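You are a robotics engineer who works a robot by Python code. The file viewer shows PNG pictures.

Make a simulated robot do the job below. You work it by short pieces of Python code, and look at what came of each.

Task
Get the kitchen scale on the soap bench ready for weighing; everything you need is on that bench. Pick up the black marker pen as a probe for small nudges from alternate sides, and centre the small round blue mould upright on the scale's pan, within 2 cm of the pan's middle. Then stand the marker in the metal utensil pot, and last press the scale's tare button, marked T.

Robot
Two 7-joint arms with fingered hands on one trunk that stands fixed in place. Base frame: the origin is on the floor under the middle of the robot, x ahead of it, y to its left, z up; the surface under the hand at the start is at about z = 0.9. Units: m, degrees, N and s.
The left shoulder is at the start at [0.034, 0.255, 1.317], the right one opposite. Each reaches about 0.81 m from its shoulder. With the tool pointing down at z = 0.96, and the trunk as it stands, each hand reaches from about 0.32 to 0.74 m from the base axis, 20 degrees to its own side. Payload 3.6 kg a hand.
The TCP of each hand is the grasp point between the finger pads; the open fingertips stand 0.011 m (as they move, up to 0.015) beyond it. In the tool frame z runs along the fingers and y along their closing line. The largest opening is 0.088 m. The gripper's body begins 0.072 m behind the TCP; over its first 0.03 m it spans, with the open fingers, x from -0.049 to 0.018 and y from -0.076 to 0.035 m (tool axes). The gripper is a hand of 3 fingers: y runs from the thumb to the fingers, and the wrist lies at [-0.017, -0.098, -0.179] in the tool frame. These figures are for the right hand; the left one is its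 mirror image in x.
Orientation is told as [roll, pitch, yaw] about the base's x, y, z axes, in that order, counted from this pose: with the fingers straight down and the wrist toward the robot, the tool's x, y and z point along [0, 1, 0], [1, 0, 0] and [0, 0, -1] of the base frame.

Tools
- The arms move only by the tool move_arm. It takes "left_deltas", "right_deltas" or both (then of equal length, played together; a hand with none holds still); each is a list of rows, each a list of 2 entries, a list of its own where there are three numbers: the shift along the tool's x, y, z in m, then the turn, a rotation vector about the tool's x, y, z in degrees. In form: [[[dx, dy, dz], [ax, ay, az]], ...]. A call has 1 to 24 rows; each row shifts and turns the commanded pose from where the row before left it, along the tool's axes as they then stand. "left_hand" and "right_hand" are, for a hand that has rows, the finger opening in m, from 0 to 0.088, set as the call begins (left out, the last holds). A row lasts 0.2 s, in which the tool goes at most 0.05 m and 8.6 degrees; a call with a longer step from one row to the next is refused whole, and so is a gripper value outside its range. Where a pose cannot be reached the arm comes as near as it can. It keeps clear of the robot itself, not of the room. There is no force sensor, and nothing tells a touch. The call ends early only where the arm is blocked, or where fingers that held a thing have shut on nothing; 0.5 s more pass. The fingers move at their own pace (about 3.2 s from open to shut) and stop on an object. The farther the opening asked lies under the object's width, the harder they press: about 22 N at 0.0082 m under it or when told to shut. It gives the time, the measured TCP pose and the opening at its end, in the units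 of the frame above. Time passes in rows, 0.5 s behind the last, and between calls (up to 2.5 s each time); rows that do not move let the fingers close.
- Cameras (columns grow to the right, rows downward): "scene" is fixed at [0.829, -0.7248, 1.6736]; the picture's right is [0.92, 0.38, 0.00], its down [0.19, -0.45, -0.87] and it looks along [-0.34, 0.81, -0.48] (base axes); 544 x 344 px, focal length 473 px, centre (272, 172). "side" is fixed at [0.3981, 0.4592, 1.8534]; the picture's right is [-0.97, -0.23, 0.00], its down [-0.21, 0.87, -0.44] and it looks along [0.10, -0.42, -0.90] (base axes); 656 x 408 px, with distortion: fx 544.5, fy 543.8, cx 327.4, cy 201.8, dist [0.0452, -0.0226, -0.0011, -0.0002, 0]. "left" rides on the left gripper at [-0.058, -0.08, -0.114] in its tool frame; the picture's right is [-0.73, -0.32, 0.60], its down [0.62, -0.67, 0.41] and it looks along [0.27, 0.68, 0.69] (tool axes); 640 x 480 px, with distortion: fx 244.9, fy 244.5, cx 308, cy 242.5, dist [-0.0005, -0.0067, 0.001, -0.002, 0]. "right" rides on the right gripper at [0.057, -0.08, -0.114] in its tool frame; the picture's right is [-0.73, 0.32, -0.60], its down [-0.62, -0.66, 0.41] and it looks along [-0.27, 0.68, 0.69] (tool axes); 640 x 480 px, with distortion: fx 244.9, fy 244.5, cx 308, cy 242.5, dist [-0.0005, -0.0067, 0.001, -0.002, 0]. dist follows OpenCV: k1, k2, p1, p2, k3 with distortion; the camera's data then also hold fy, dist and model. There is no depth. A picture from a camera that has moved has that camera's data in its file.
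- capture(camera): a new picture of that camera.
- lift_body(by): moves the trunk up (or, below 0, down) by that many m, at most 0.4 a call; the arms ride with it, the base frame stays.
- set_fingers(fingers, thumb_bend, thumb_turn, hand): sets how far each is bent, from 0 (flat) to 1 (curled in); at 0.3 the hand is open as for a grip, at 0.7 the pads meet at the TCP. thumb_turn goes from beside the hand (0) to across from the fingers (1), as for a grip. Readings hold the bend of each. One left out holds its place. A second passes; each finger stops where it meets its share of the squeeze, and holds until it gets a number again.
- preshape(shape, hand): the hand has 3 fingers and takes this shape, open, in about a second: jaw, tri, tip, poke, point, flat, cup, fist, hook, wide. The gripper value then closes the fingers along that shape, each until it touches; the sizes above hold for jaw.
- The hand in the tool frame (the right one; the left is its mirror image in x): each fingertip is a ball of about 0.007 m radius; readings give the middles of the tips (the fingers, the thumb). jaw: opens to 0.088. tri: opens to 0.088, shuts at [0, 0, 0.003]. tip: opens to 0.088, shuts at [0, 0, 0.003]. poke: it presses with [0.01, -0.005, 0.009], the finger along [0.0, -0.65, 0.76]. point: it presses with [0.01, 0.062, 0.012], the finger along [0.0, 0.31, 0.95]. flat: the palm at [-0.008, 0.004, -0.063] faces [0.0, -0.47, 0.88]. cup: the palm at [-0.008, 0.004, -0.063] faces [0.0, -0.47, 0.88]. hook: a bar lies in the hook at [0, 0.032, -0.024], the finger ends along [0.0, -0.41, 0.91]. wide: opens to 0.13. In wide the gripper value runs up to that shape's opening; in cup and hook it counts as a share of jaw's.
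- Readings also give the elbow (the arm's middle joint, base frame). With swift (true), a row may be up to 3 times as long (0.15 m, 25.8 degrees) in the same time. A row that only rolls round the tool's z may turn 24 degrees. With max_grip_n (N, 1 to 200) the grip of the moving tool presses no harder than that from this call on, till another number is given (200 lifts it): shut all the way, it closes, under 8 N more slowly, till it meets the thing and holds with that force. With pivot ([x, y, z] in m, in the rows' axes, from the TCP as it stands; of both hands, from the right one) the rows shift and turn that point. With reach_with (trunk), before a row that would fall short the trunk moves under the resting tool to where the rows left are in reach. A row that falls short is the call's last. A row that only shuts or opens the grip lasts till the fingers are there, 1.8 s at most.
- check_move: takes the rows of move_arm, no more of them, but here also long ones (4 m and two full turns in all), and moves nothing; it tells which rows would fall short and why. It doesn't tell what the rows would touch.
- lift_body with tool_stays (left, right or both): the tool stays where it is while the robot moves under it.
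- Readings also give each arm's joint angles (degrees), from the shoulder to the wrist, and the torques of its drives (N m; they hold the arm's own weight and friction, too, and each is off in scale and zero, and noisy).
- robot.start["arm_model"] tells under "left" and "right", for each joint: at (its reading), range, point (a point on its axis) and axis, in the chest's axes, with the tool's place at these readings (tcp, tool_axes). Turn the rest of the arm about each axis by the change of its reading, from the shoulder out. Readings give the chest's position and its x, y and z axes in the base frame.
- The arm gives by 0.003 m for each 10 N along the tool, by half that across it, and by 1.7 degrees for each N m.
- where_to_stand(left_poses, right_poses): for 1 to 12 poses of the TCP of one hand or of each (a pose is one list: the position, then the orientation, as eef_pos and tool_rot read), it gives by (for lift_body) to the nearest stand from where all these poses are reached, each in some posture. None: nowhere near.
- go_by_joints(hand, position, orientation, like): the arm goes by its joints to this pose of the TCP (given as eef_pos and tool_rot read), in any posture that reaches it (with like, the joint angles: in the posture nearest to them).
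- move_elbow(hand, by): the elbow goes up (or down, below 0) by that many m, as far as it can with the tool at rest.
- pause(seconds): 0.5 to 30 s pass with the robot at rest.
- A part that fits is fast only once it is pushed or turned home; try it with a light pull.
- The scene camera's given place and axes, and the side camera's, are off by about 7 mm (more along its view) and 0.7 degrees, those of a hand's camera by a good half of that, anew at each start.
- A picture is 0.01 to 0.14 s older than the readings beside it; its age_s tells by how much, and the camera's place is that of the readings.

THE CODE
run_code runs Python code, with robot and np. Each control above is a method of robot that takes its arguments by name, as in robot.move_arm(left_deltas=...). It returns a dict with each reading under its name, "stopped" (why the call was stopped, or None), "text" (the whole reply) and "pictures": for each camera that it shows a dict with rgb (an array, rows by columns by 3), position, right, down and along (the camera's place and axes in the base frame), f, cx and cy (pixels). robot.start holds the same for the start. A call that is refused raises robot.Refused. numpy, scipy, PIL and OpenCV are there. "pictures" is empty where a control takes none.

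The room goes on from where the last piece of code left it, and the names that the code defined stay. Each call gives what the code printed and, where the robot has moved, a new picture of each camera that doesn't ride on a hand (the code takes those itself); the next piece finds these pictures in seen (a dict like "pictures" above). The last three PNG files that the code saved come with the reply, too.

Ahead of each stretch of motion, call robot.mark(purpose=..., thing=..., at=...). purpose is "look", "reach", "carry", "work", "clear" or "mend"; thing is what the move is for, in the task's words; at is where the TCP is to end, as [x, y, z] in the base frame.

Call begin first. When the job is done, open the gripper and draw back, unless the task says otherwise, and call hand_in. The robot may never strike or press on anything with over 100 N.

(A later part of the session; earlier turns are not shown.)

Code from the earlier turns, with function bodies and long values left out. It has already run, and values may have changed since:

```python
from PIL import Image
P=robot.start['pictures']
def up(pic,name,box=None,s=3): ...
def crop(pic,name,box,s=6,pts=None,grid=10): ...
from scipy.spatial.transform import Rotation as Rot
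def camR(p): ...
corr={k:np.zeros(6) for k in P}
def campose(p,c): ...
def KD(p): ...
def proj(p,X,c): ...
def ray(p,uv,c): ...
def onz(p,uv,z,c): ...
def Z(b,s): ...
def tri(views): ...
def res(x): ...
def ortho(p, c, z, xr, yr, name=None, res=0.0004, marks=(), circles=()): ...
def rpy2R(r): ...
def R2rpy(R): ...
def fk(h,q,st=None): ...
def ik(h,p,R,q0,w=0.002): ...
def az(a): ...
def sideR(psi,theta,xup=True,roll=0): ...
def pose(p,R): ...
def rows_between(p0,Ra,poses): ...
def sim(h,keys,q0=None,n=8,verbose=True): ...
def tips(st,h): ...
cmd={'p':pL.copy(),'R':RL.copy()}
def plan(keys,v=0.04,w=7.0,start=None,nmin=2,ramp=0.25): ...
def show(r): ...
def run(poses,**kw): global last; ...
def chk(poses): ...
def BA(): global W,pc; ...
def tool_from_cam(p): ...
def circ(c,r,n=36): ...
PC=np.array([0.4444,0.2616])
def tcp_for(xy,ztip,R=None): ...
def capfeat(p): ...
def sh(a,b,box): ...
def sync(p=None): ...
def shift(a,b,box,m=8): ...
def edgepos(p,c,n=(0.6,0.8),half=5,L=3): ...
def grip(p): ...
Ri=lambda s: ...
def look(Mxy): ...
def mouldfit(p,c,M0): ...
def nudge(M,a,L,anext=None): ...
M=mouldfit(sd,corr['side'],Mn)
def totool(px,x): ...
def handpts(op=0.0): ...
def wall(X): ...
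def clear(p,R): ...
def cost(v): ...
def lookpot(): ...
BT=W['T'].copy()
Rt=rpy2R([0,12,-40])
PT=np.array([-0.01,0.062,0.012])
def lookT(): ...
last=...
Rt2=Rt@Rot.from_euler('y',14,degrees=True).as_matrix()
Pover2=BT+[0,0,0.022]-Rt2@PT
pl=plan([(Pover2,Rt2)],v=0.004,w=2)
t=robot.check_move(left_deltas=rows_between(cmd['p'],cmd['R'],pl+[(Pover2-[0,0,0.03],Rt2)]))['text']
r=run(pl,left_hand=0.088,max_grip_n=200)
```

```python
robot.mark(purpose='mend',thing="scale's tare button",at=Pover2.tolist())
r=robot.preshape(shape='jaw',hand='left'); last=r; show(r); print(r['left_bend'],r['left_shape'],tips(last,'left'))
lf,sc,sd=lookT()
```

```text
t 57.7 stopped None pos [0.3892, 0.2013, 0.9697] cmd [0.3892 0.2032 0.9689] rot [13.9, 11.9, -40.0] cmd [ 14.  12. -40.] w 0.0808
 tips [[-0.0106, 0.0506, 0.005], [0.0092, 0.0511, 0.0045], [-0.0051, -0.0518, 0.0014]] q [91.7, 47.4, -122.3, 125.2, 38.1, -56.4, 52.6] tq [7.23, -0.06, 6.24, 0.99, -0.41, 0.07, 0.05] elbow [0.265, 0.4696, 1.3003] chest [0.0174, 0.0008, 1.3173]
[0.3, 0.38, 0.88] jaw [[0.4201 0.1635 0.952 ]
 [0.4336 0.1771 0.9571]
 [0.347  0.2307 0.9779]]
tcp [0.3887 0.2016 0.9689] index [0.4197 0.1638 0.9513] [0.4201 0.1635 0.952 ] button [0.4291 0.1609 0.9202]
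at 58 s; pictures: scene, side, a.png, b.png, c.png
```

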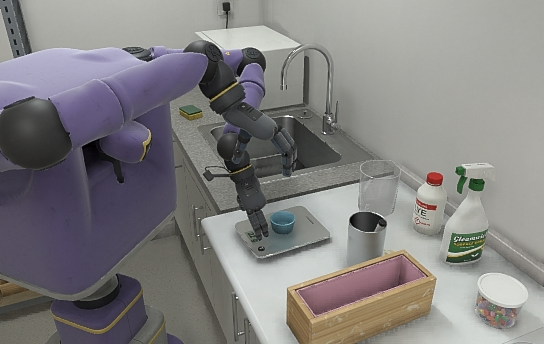

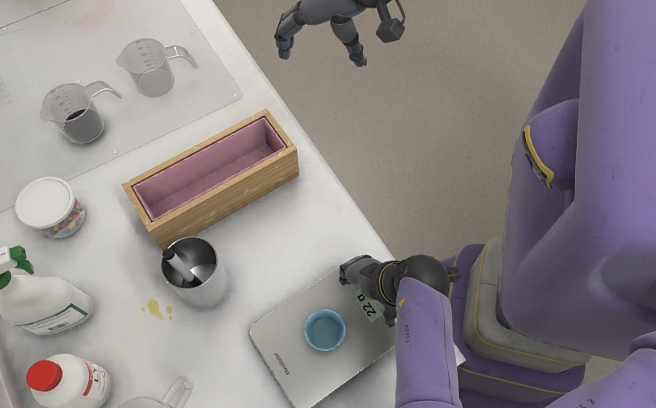

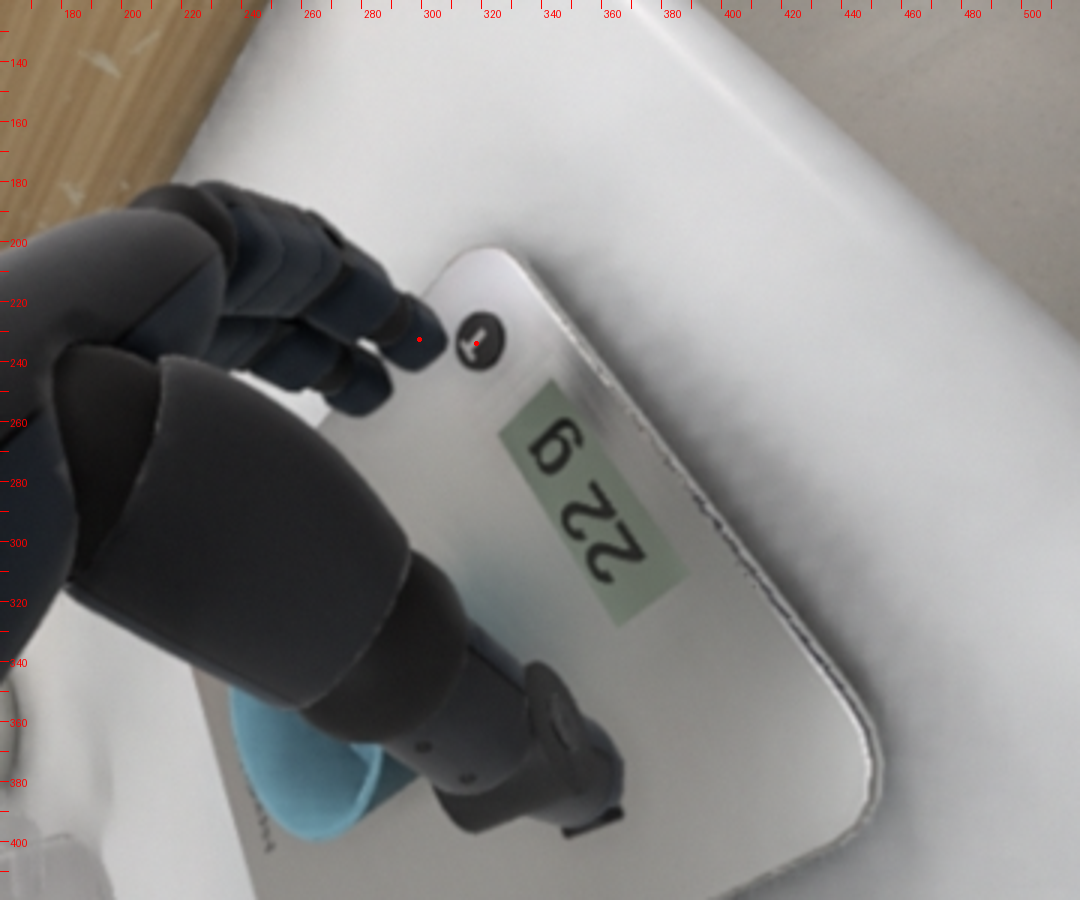

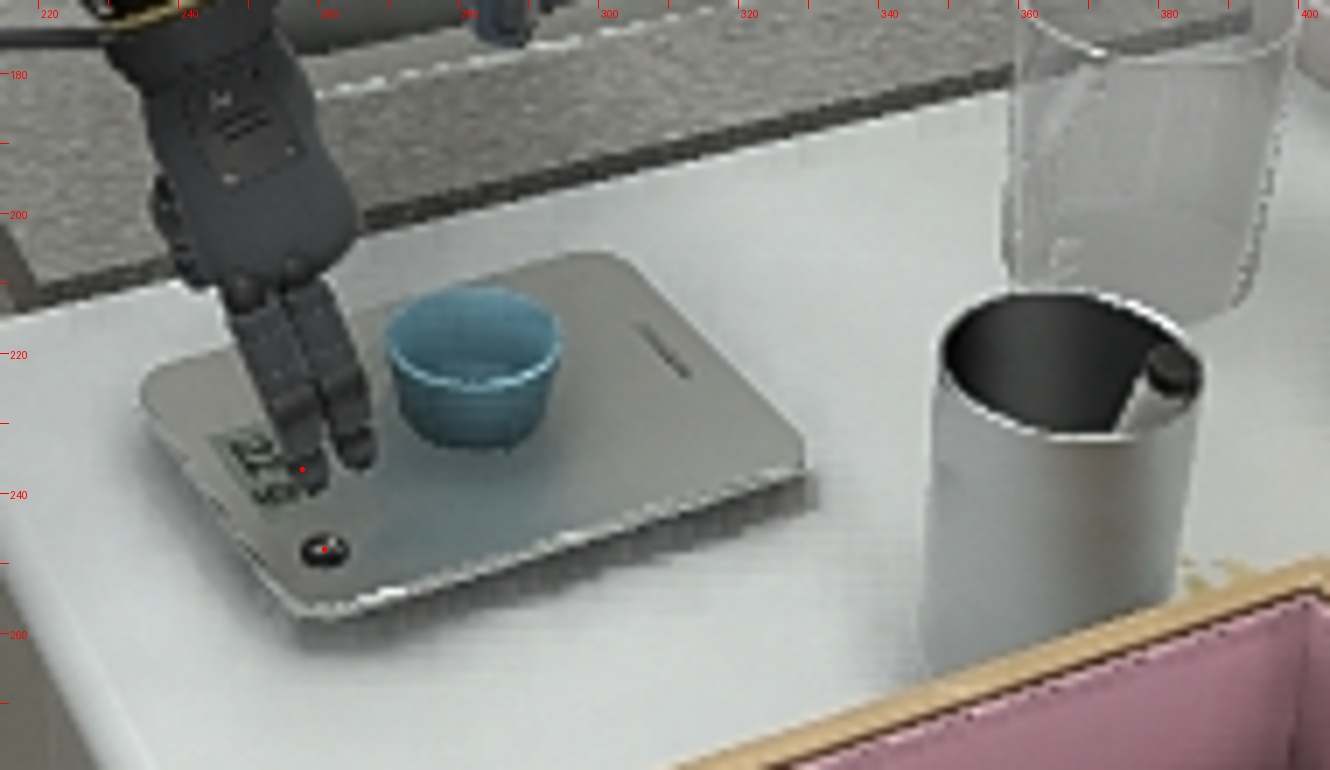

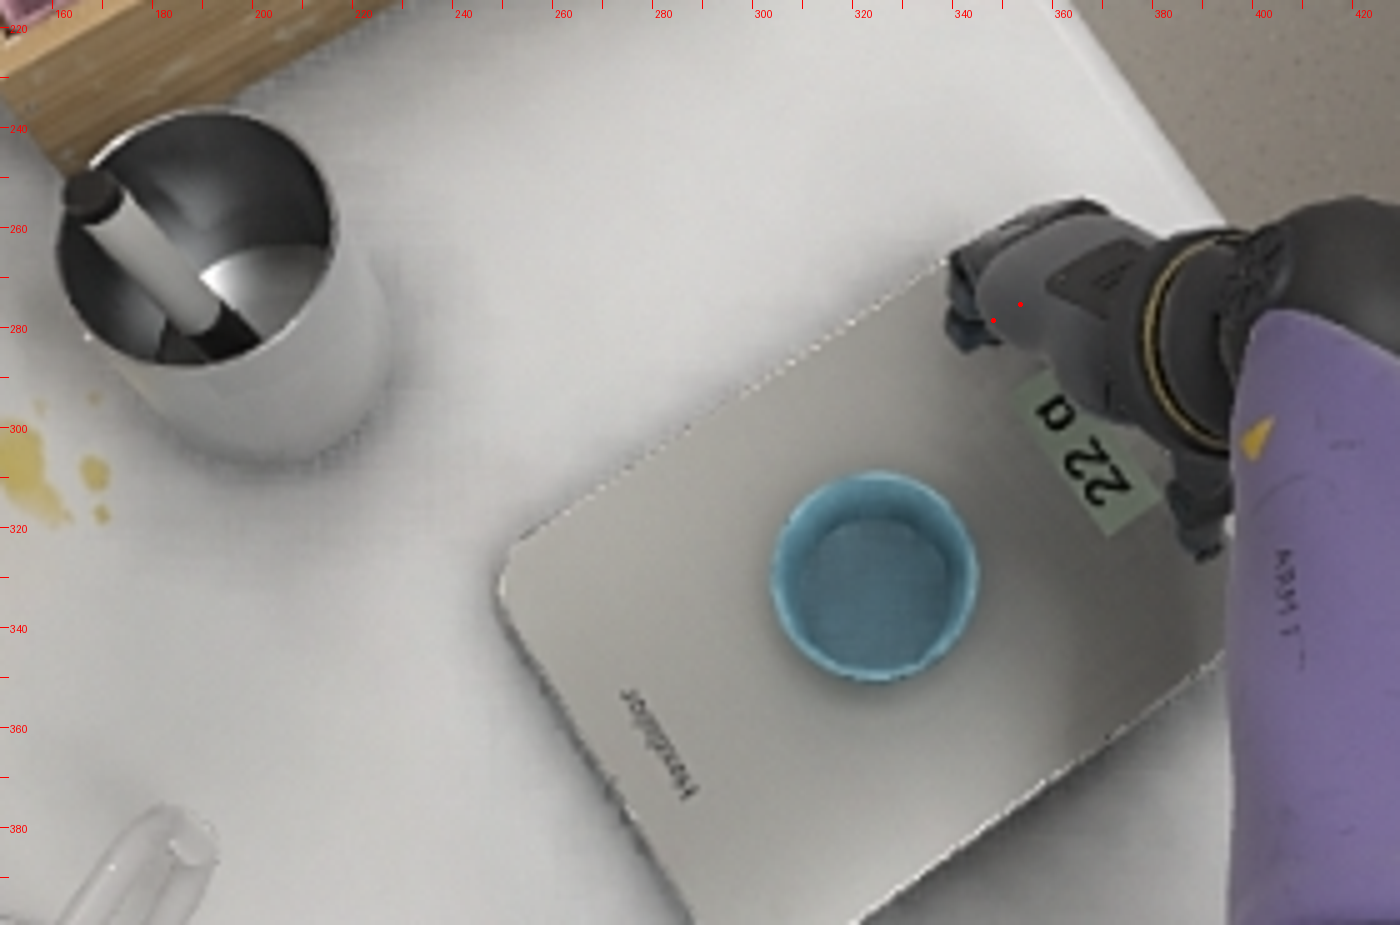

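```python
IX=np.array([-0.010,0.0507,0.0035])
def pressp(h): return (BT+[0,0.0005,0.007+h]-Rt2@IX,Rt2)
pl=[((cmd['p']+pressp(0.016)[0])/2,Rt2)]+[pressp(h) for h in (0.013,0.007,0.003,0.0,-0.0025,-0.0045)]
robot.mark(purpose='work',thing="scale's tare button",at=pl[-1][0].tolist())
r=run(pl); print(r['left_bend'])
lf,sc,sd=lookT()
```

```text
t 59.8 stopped None pos [0.397, 0.1969, 0.9424] cmd [0.3977 0.1993 0.939 ] rot [14.0, 11.3, -40.0] cmd [ 14.  12. -40.] w 0.0819
 tips [[-0.0099, 0.0499, 0.0046], [0.0102, 0.0499, 0.0043], [-0.0004, -0.0515, 0.0011]] q [88.0, 44.8, -123.0, 120.2, 34.4, -53.6, 54.4] tq [5.86, -0.52, 4.06, -0.22, -0.23, 0.15, 0.06] elbow [0.2712, 0.4569, 1.286] chest [0.0168, 0.0011, 1.3183]
[0.31, 0.34, 0.97]
tcp [0.3986 0.1982 0.9418] index [0.4296 0.1611 0.9253] [0.428  0.1598 0.9259] button [0.4291 0.1609 0.9202]
at 60 s; pictures: scene, side, a.png, b.png, c.png
```

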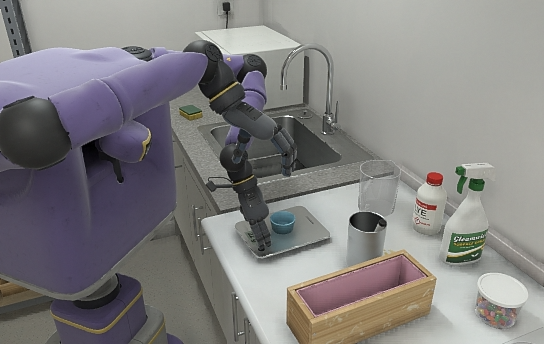

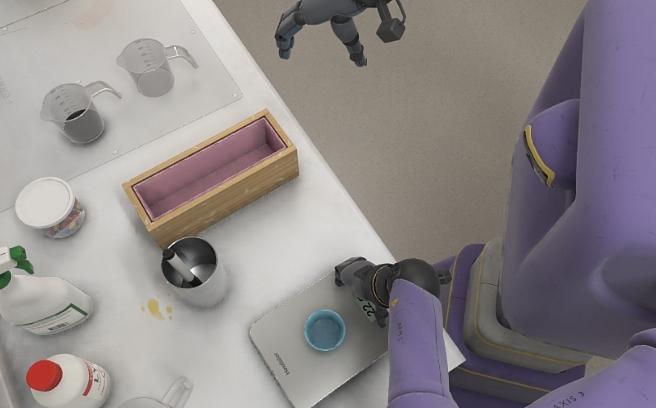

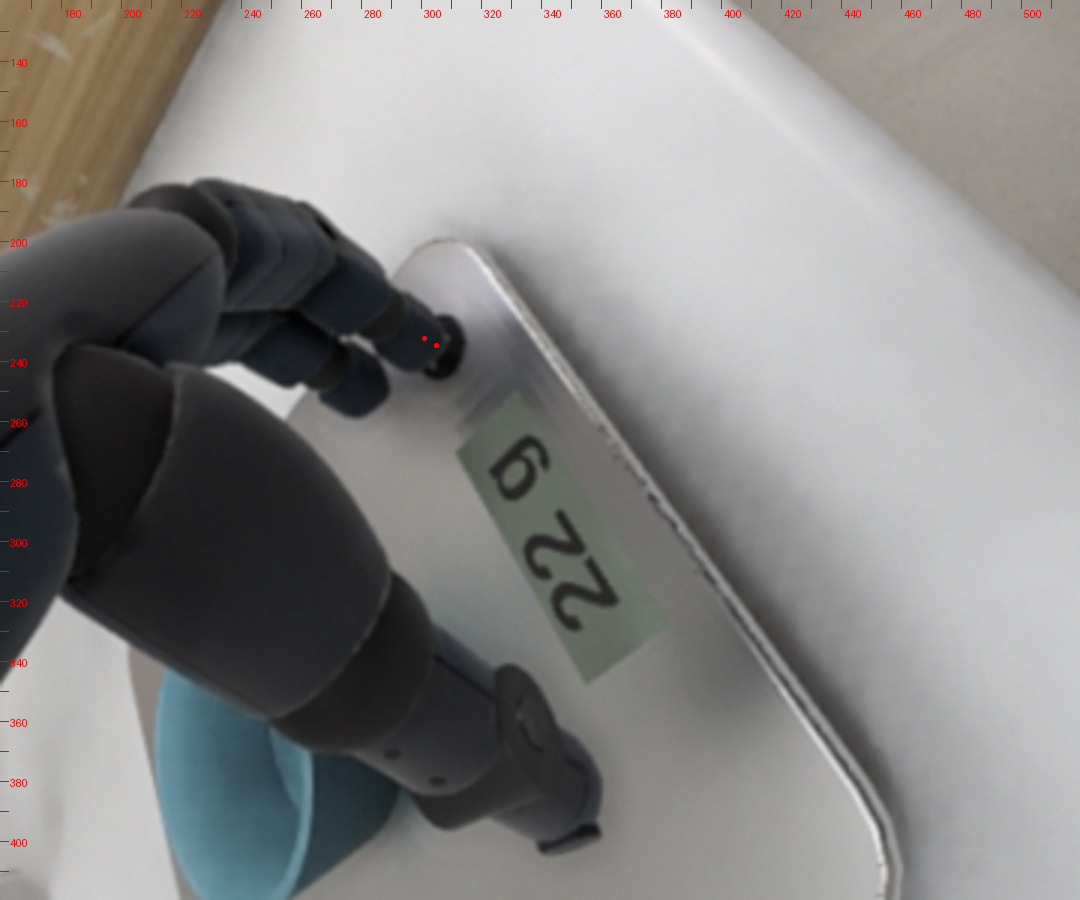

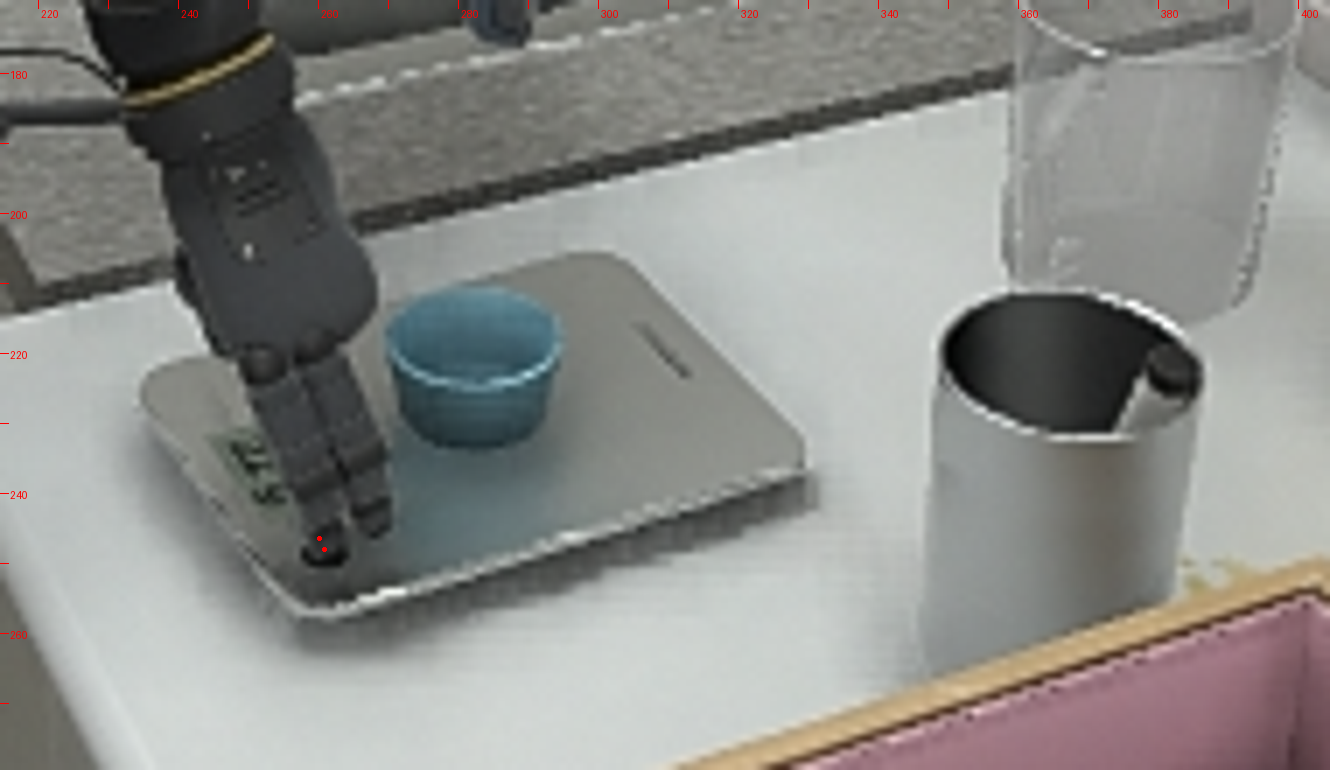

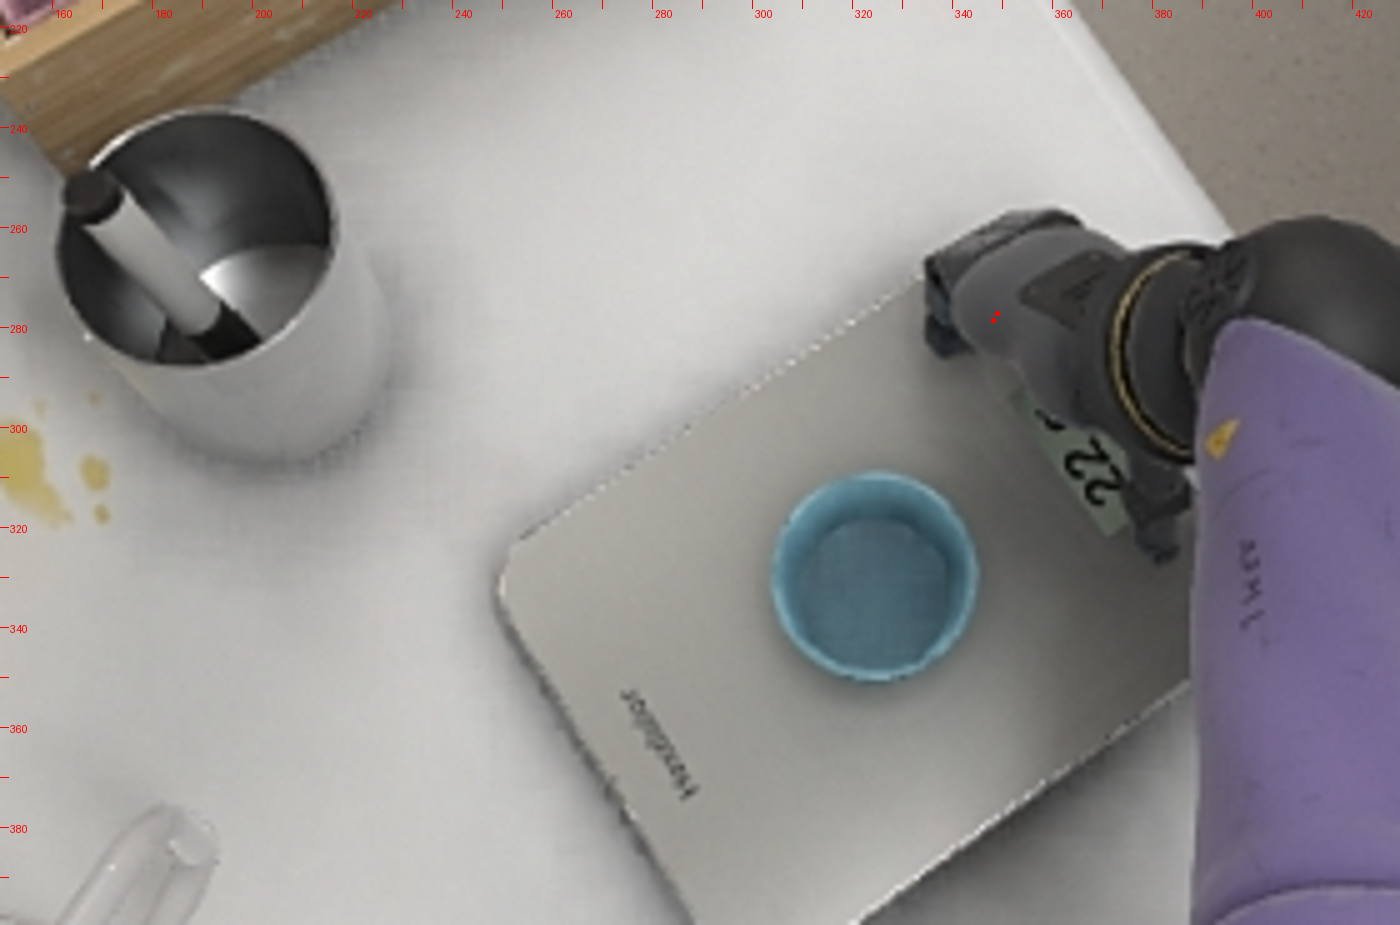

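```python
lprev=lf
r=run([pressp(-0.007)]); print(r['left_bend'])
lf,sc,sd=lookT()
crop(lprev,'b.png',(275,205,335,265),s=12); crop(lf,'c.png',(275,205,335,265),s=12)
```

```text
t 60.4 stopped None pos [0.3983, 0.1977, 0.9428] cmd [0.3977 0.1993 0.9365] rot [13.8, 10.8, -40.1] cmd [ 14.  12. -40.] w 0.0818
 tips [[-0.0099, 0.0499, 0.0046], [0.0102, 0.0499, 0.0043], [-0.0004, -0.0515, 0.0011]] q [87.7, 45.1, -122.8, 120.1, 33.7, -53.2, 54.6] tq [4.7, 0.28, 2.71, -0.4, 0.04, 0.08, 0.01] elbow [0.2698, 0.4584, 1.2818] chest [0.0166, 0.0008, 1.3177]
[0.31, 0.34, 0.97]
tcp [0.399  0.1966 0.9413] index [0.43   0.1594 0.9253] [0.4293 0.1604 0.9267] button [0.4291 0.1609 0.9202]
at 61 s; pictures: scene, side, a.png, b.png, c.png
```

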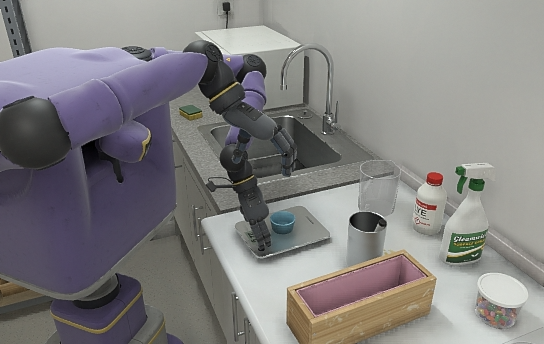

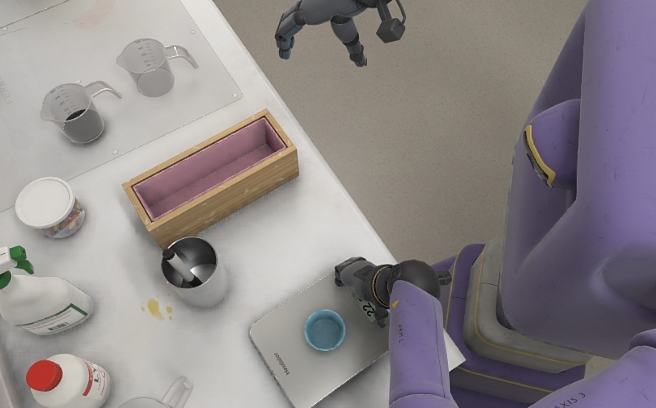

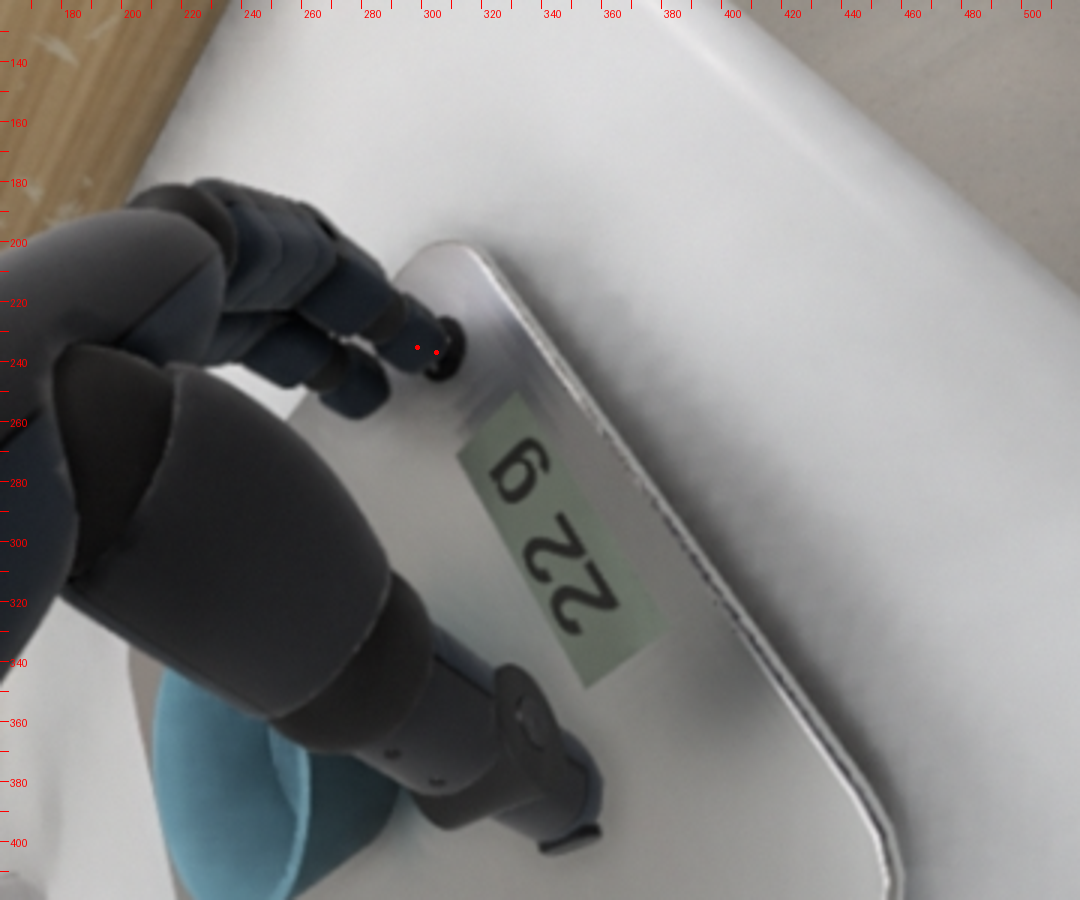

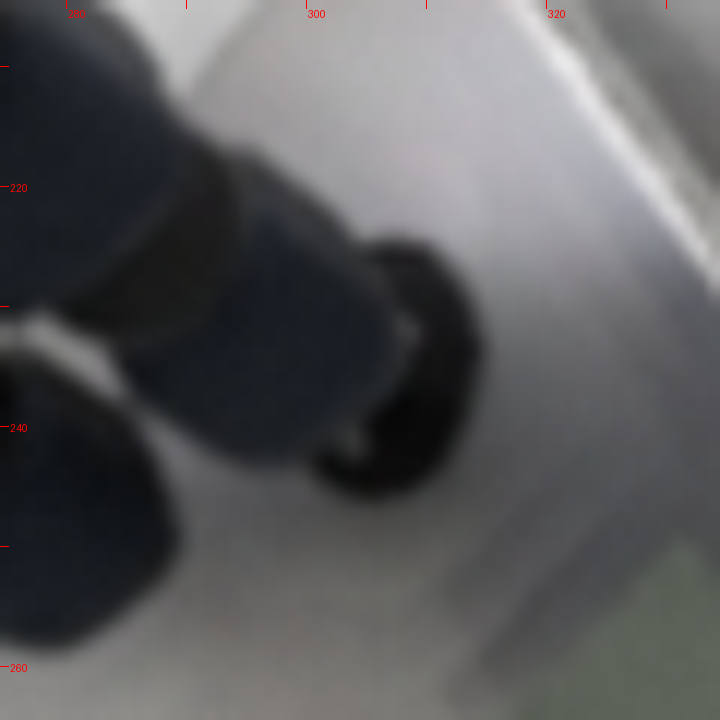

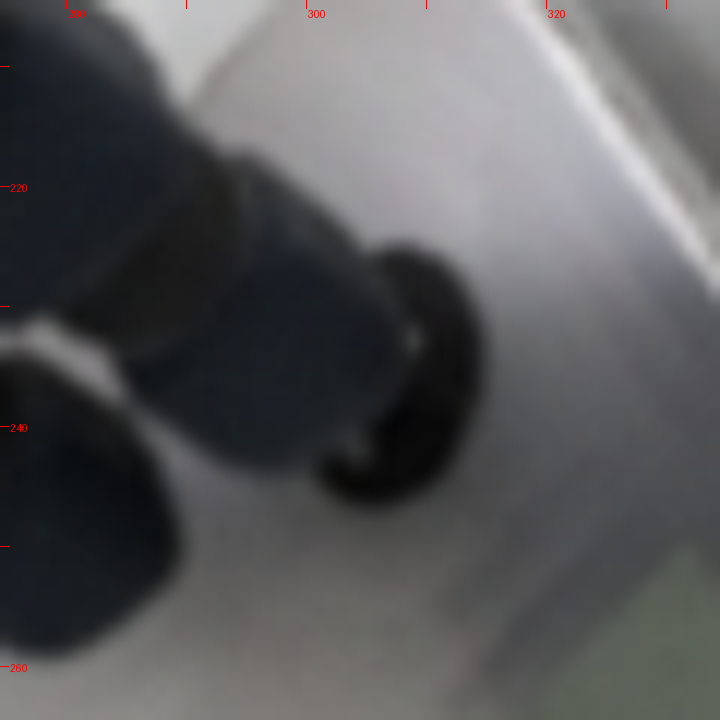

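```python
pl=[pressp(h) for h in (0.0,0.010,0.022,0.03)]
robot.mark(purpose='clear',thing="scale's tare button",at=pl[-1][0].tolist())
r=run(pl)
lf,sc,sd=lookT()
```

```text
t 61.9 stopped None pos [0.3971, 0.2006, 0.9736] cmd [0.3977 0.1993 0.9735] rot [14.0, 11.8, -40.0] cmd [ 14.  12. -40.] w 0.0823
 tips [[-0.0097, 0.0518, 0.0025], [0.0097, 0.0524, 0.0035], [-0.0004, -0.0515, 0.0011]] q [92.3, 46.6, -121.8, 123.9, 39.8, -56.0, 51.6] tq [7.38, 0.21, 6.5, 0.79, -0.27, 0.06, 0.03] elbow [0.2632, 0.4641, 1.3065] chest [0.0171, 0.0, 1.3182]
tcp [0.3982 0.1994 0.9731] index [0.4305 0.1606 0.9578] [0.4295 0.1619 0.9583] button [0.4291 0.1609 0.9202]
at 62 s; pictures: scene, side, a.png, b.png, c.png
```

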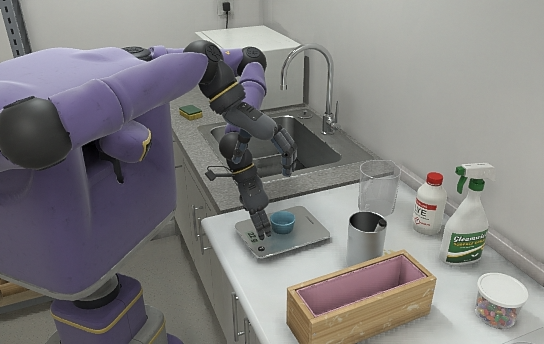

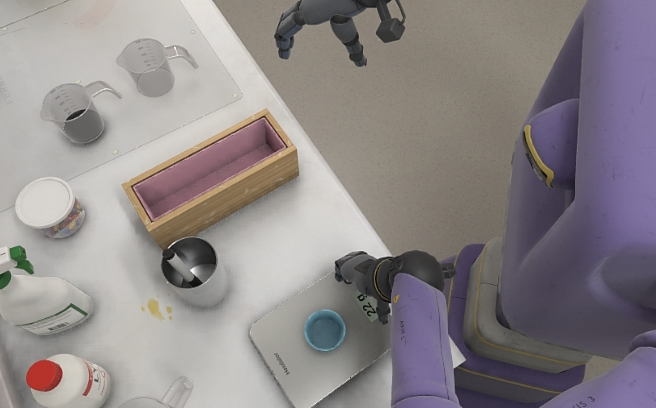

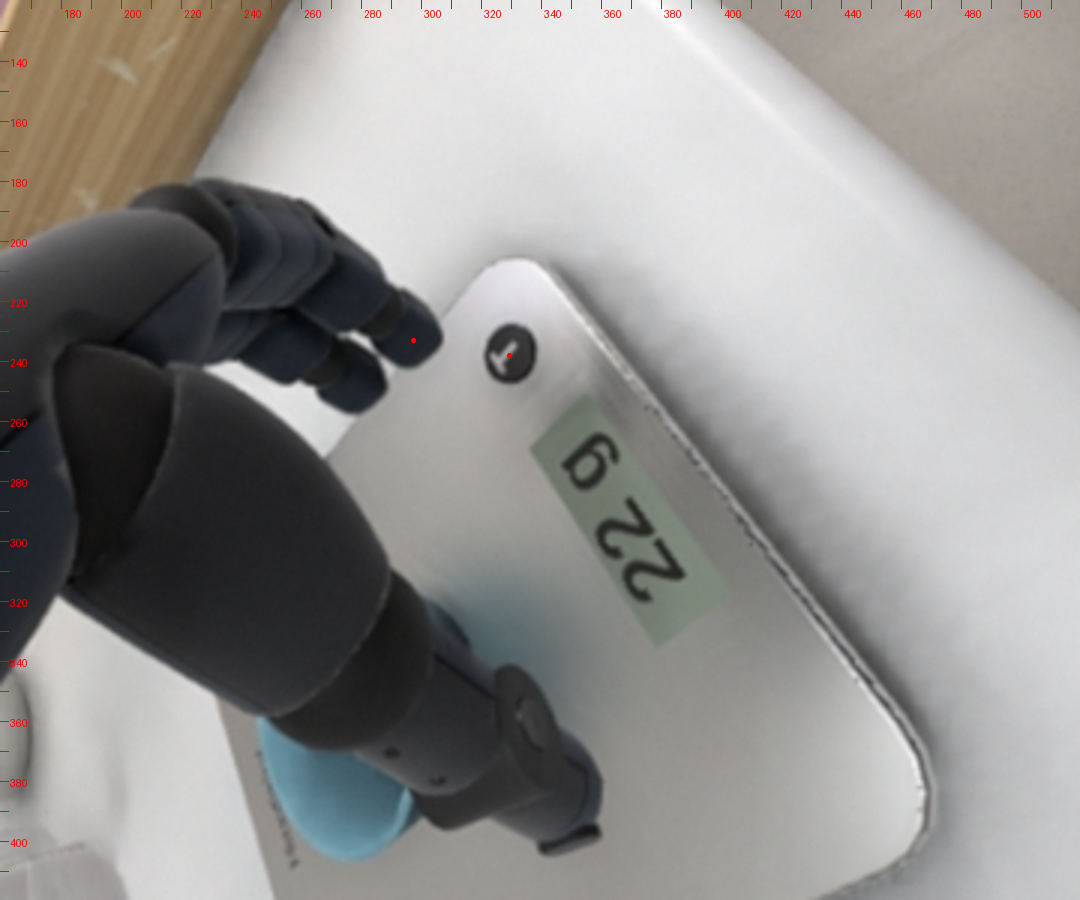

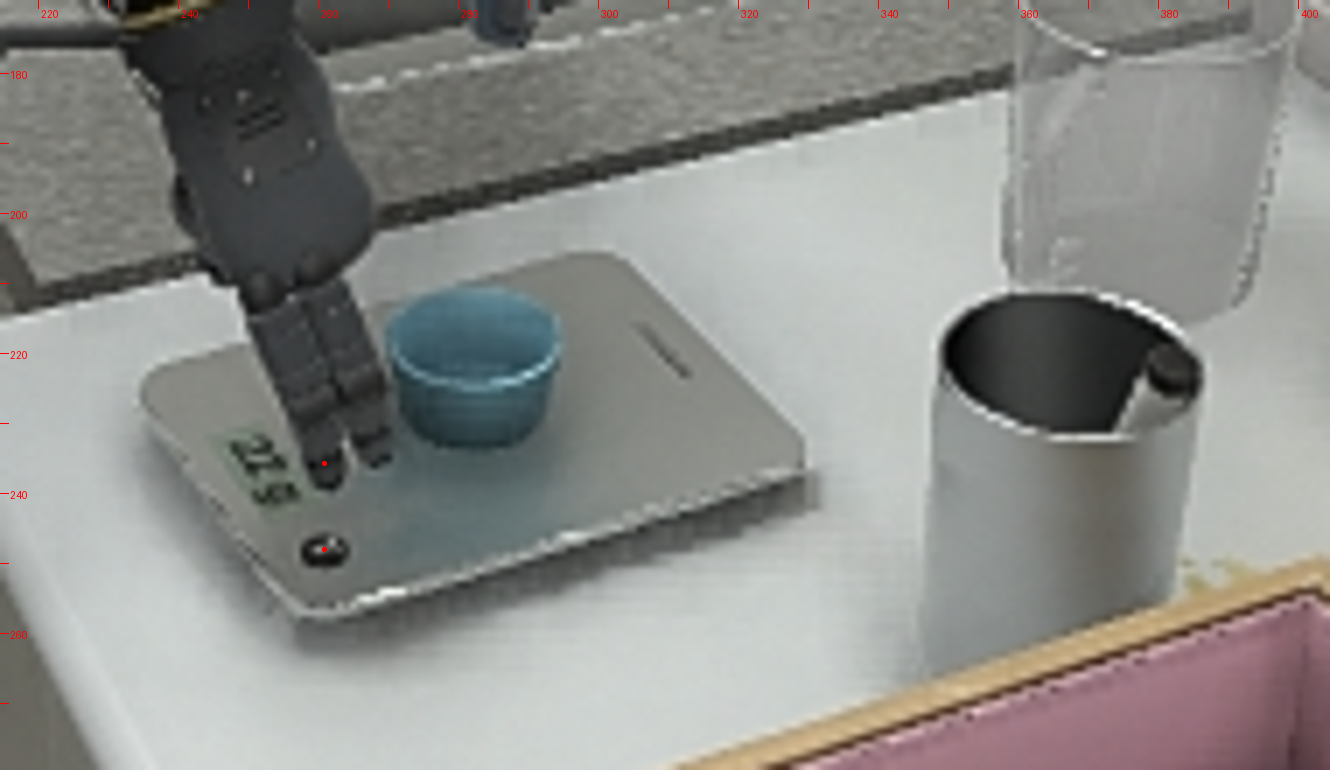

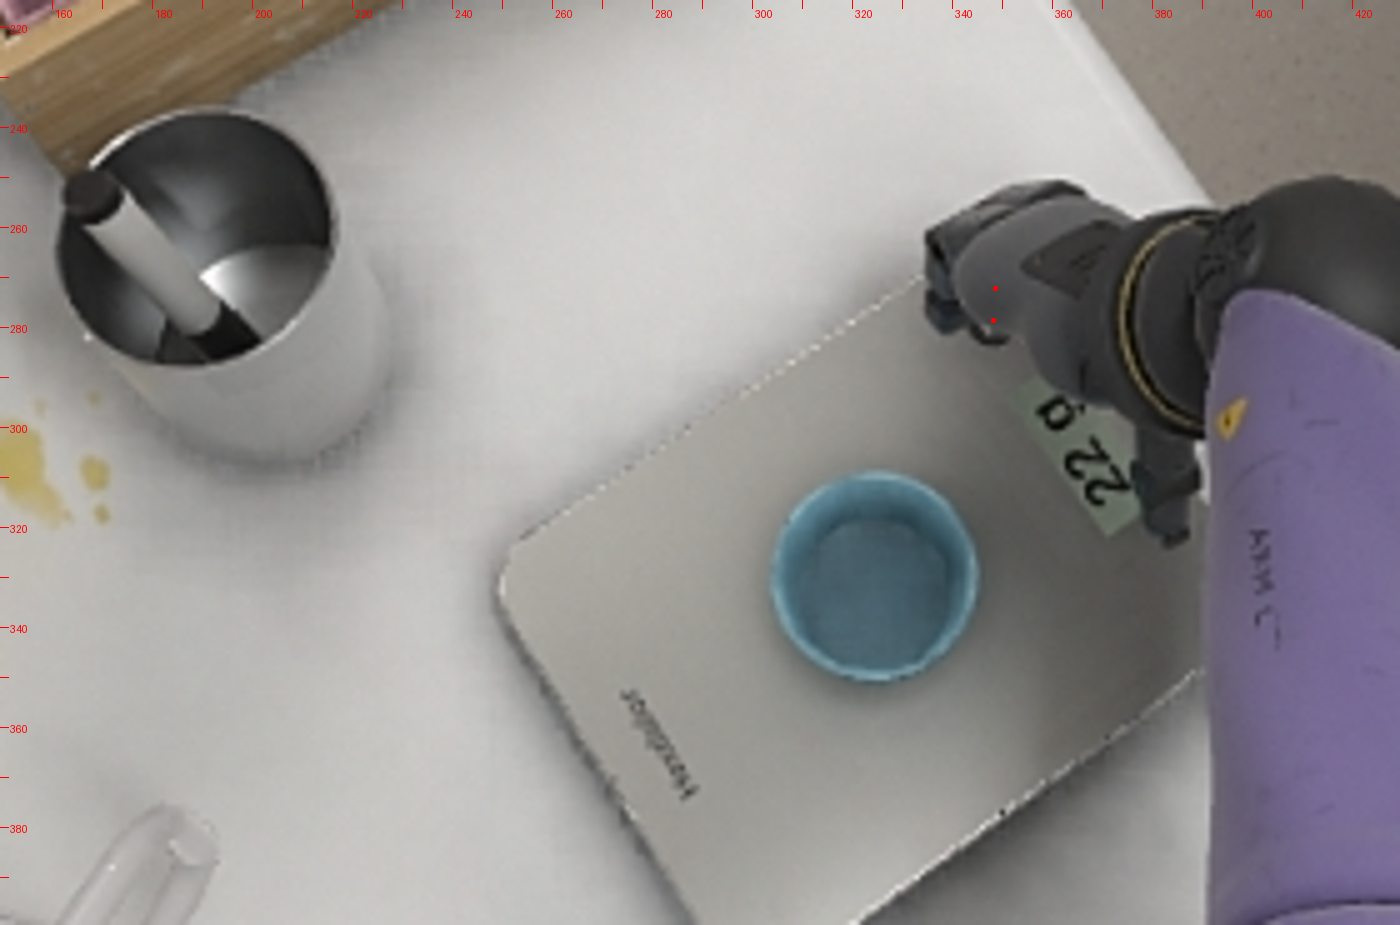

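```python
r=robot.pause(seconds=2); last=r
lrel,sc,sd=lookT()
```

```text
tcp [0.3982 0.1993 0.9727] index [0.4305 0.1606 0.9574] [0.4295 0.1619 0.9579] button [0.4291 0.1609 0.9202]
at 64 s; pictures: scene, side, a.png, b.png, c.png
```

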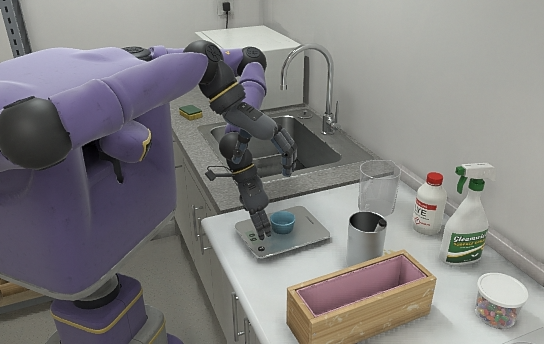

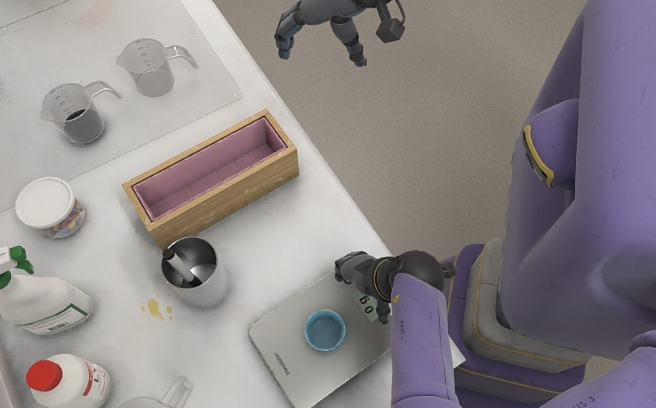

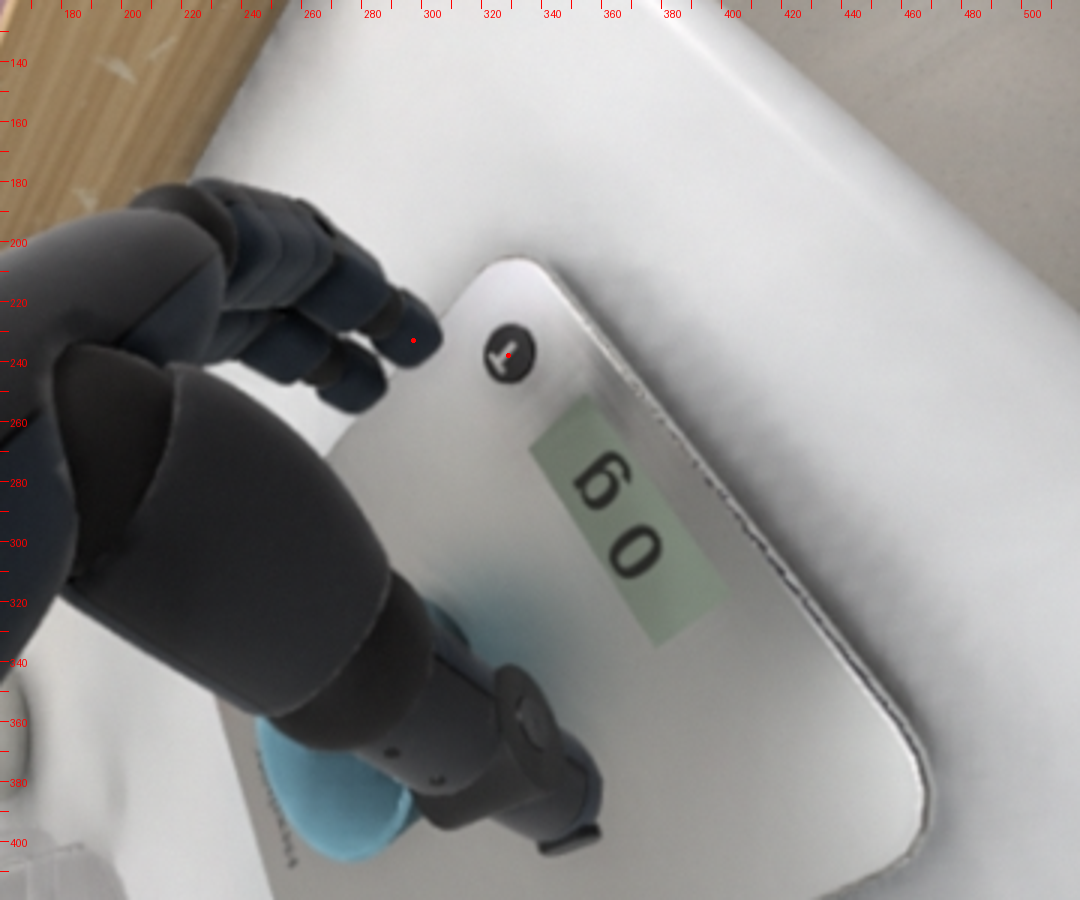

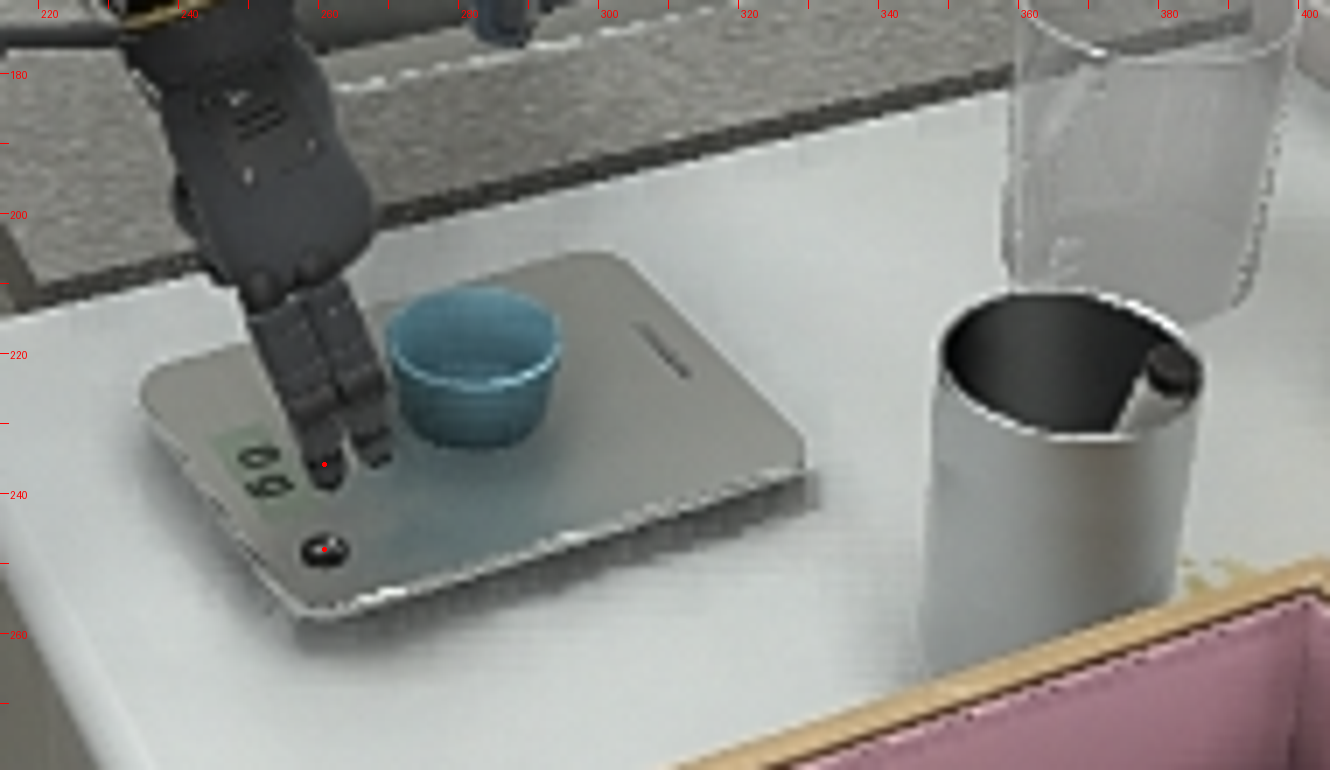

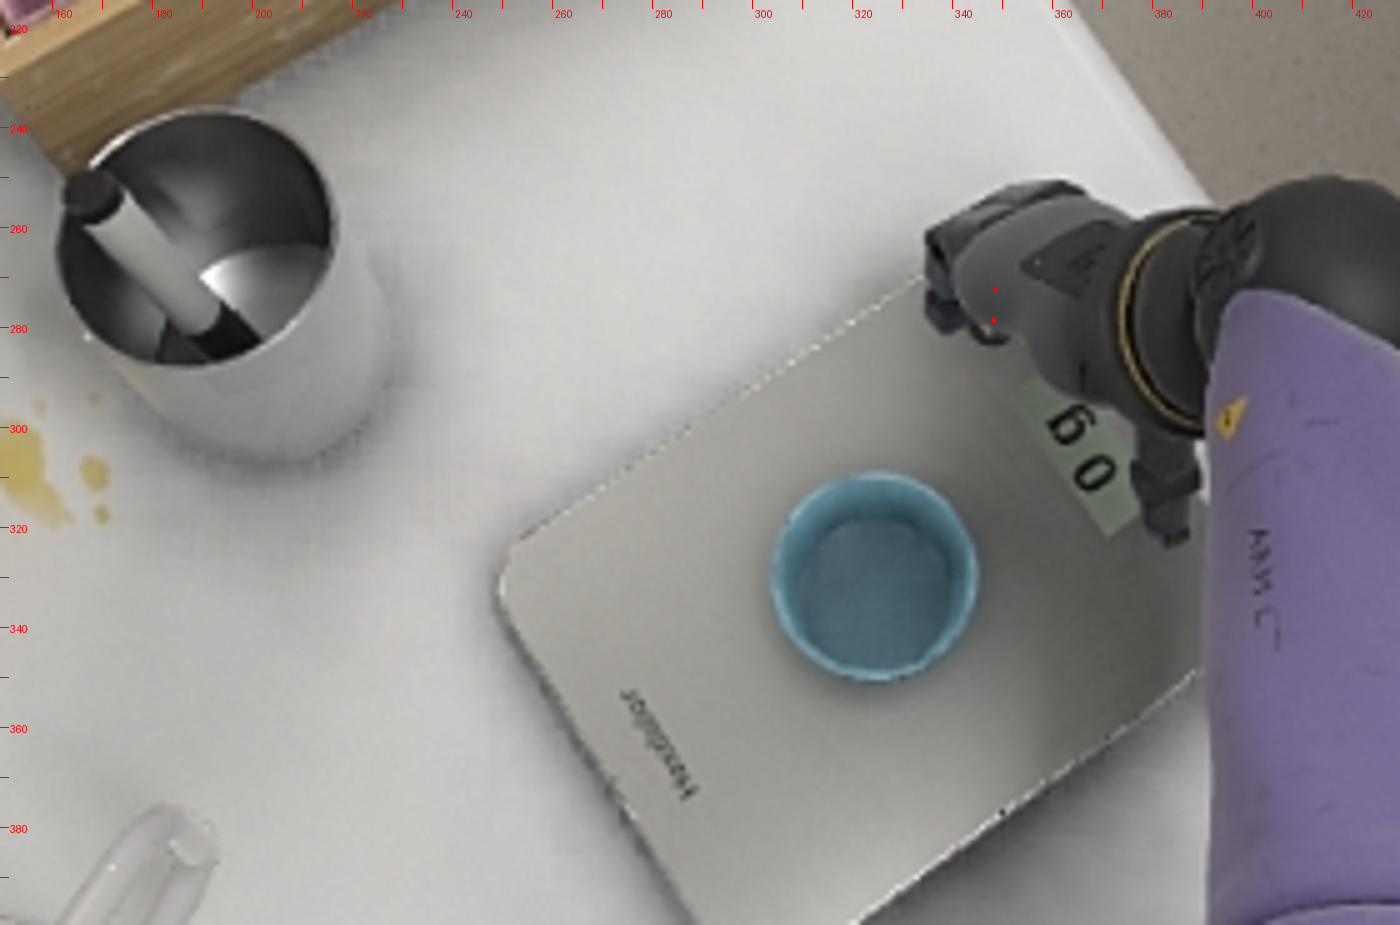

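```python
Pe=np.array([0.385,0.26,1.14])
pl=plan([(cmd['p']+[-0.002,0.006,0.06],rpy2R([10,9,-36])),(Pe,rpy2R([0,0,-25]))],v=0.035,w=6)
t=robot.check_move(left_deltas=rows_between(cmd['p'],cmd['R'],pl))['text']; print(len(pl),t)
assert t.startswith('every row')
robot.mark(purpose='clear',thing='kitchen scale',at=Pe.tolist())
r=run(pl,left_hand=0.088)
lf=robot.capture(camera='left')['pictures']['left']; sc=robot.capture(camera='scene')['pictures']['scene']; sd=robot.capture(camera='side')['pictures']['side']
for p,c_ in ((sd,corr['side']),(sc,corr['scene'])):
    m=mouldfit(p,c_,M); print(m,np.linalg.norm(m-PC))
up(lf,'a.png',s=1.5)
Image.fromarray(np.hstack([P['scene']['rgb'],sc['rgb']])).resize((1632,516)).save('b.png')
Image.fromarray(np.clip(np.abs(P['side']['rgb'].astype(int)-sd['rgb'])*3,0,255).astype(np.uint8)).resize((1312,816)).save('c.png')
```

```text
8 every row is in reach
left fingertips at the last pose, as now bent (base frame): [[0.427, 0.229, 1.137], [0.434, 0.247, 1.137], [0.338, 0.281, 1.139]]
t 65.8 stopped None pos [0.3846, 0.2582, 1.1408] cmd [0.385 0.26  1.14 ] rot [-0.2, -0.3, -25.3] cmd [  0.   0. -25.] w 0.0823
 tips [[-0.0092, 0.0513, 0.0031], [0.0101, 0.0504, 0.003], [-0.0004, -0.0515, 0.0011]] q [113.4, 76.1, -111.9, 137.7, 67.5, -56.2, 44.0] tq [4.65, -2.68, 6.68, -0.8, -0.44, 0.27, 0.1] elbow [0.1356, 0.5548, 1.3456] chest [0.0176, 0.002, 1.3159]
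[0.4466 0.2658] 0.004707989354665809
[0.4471 0.2653] 0.004544801984071268
at 66 s; pictures: scene, side, a.png, b.png, c.png
```

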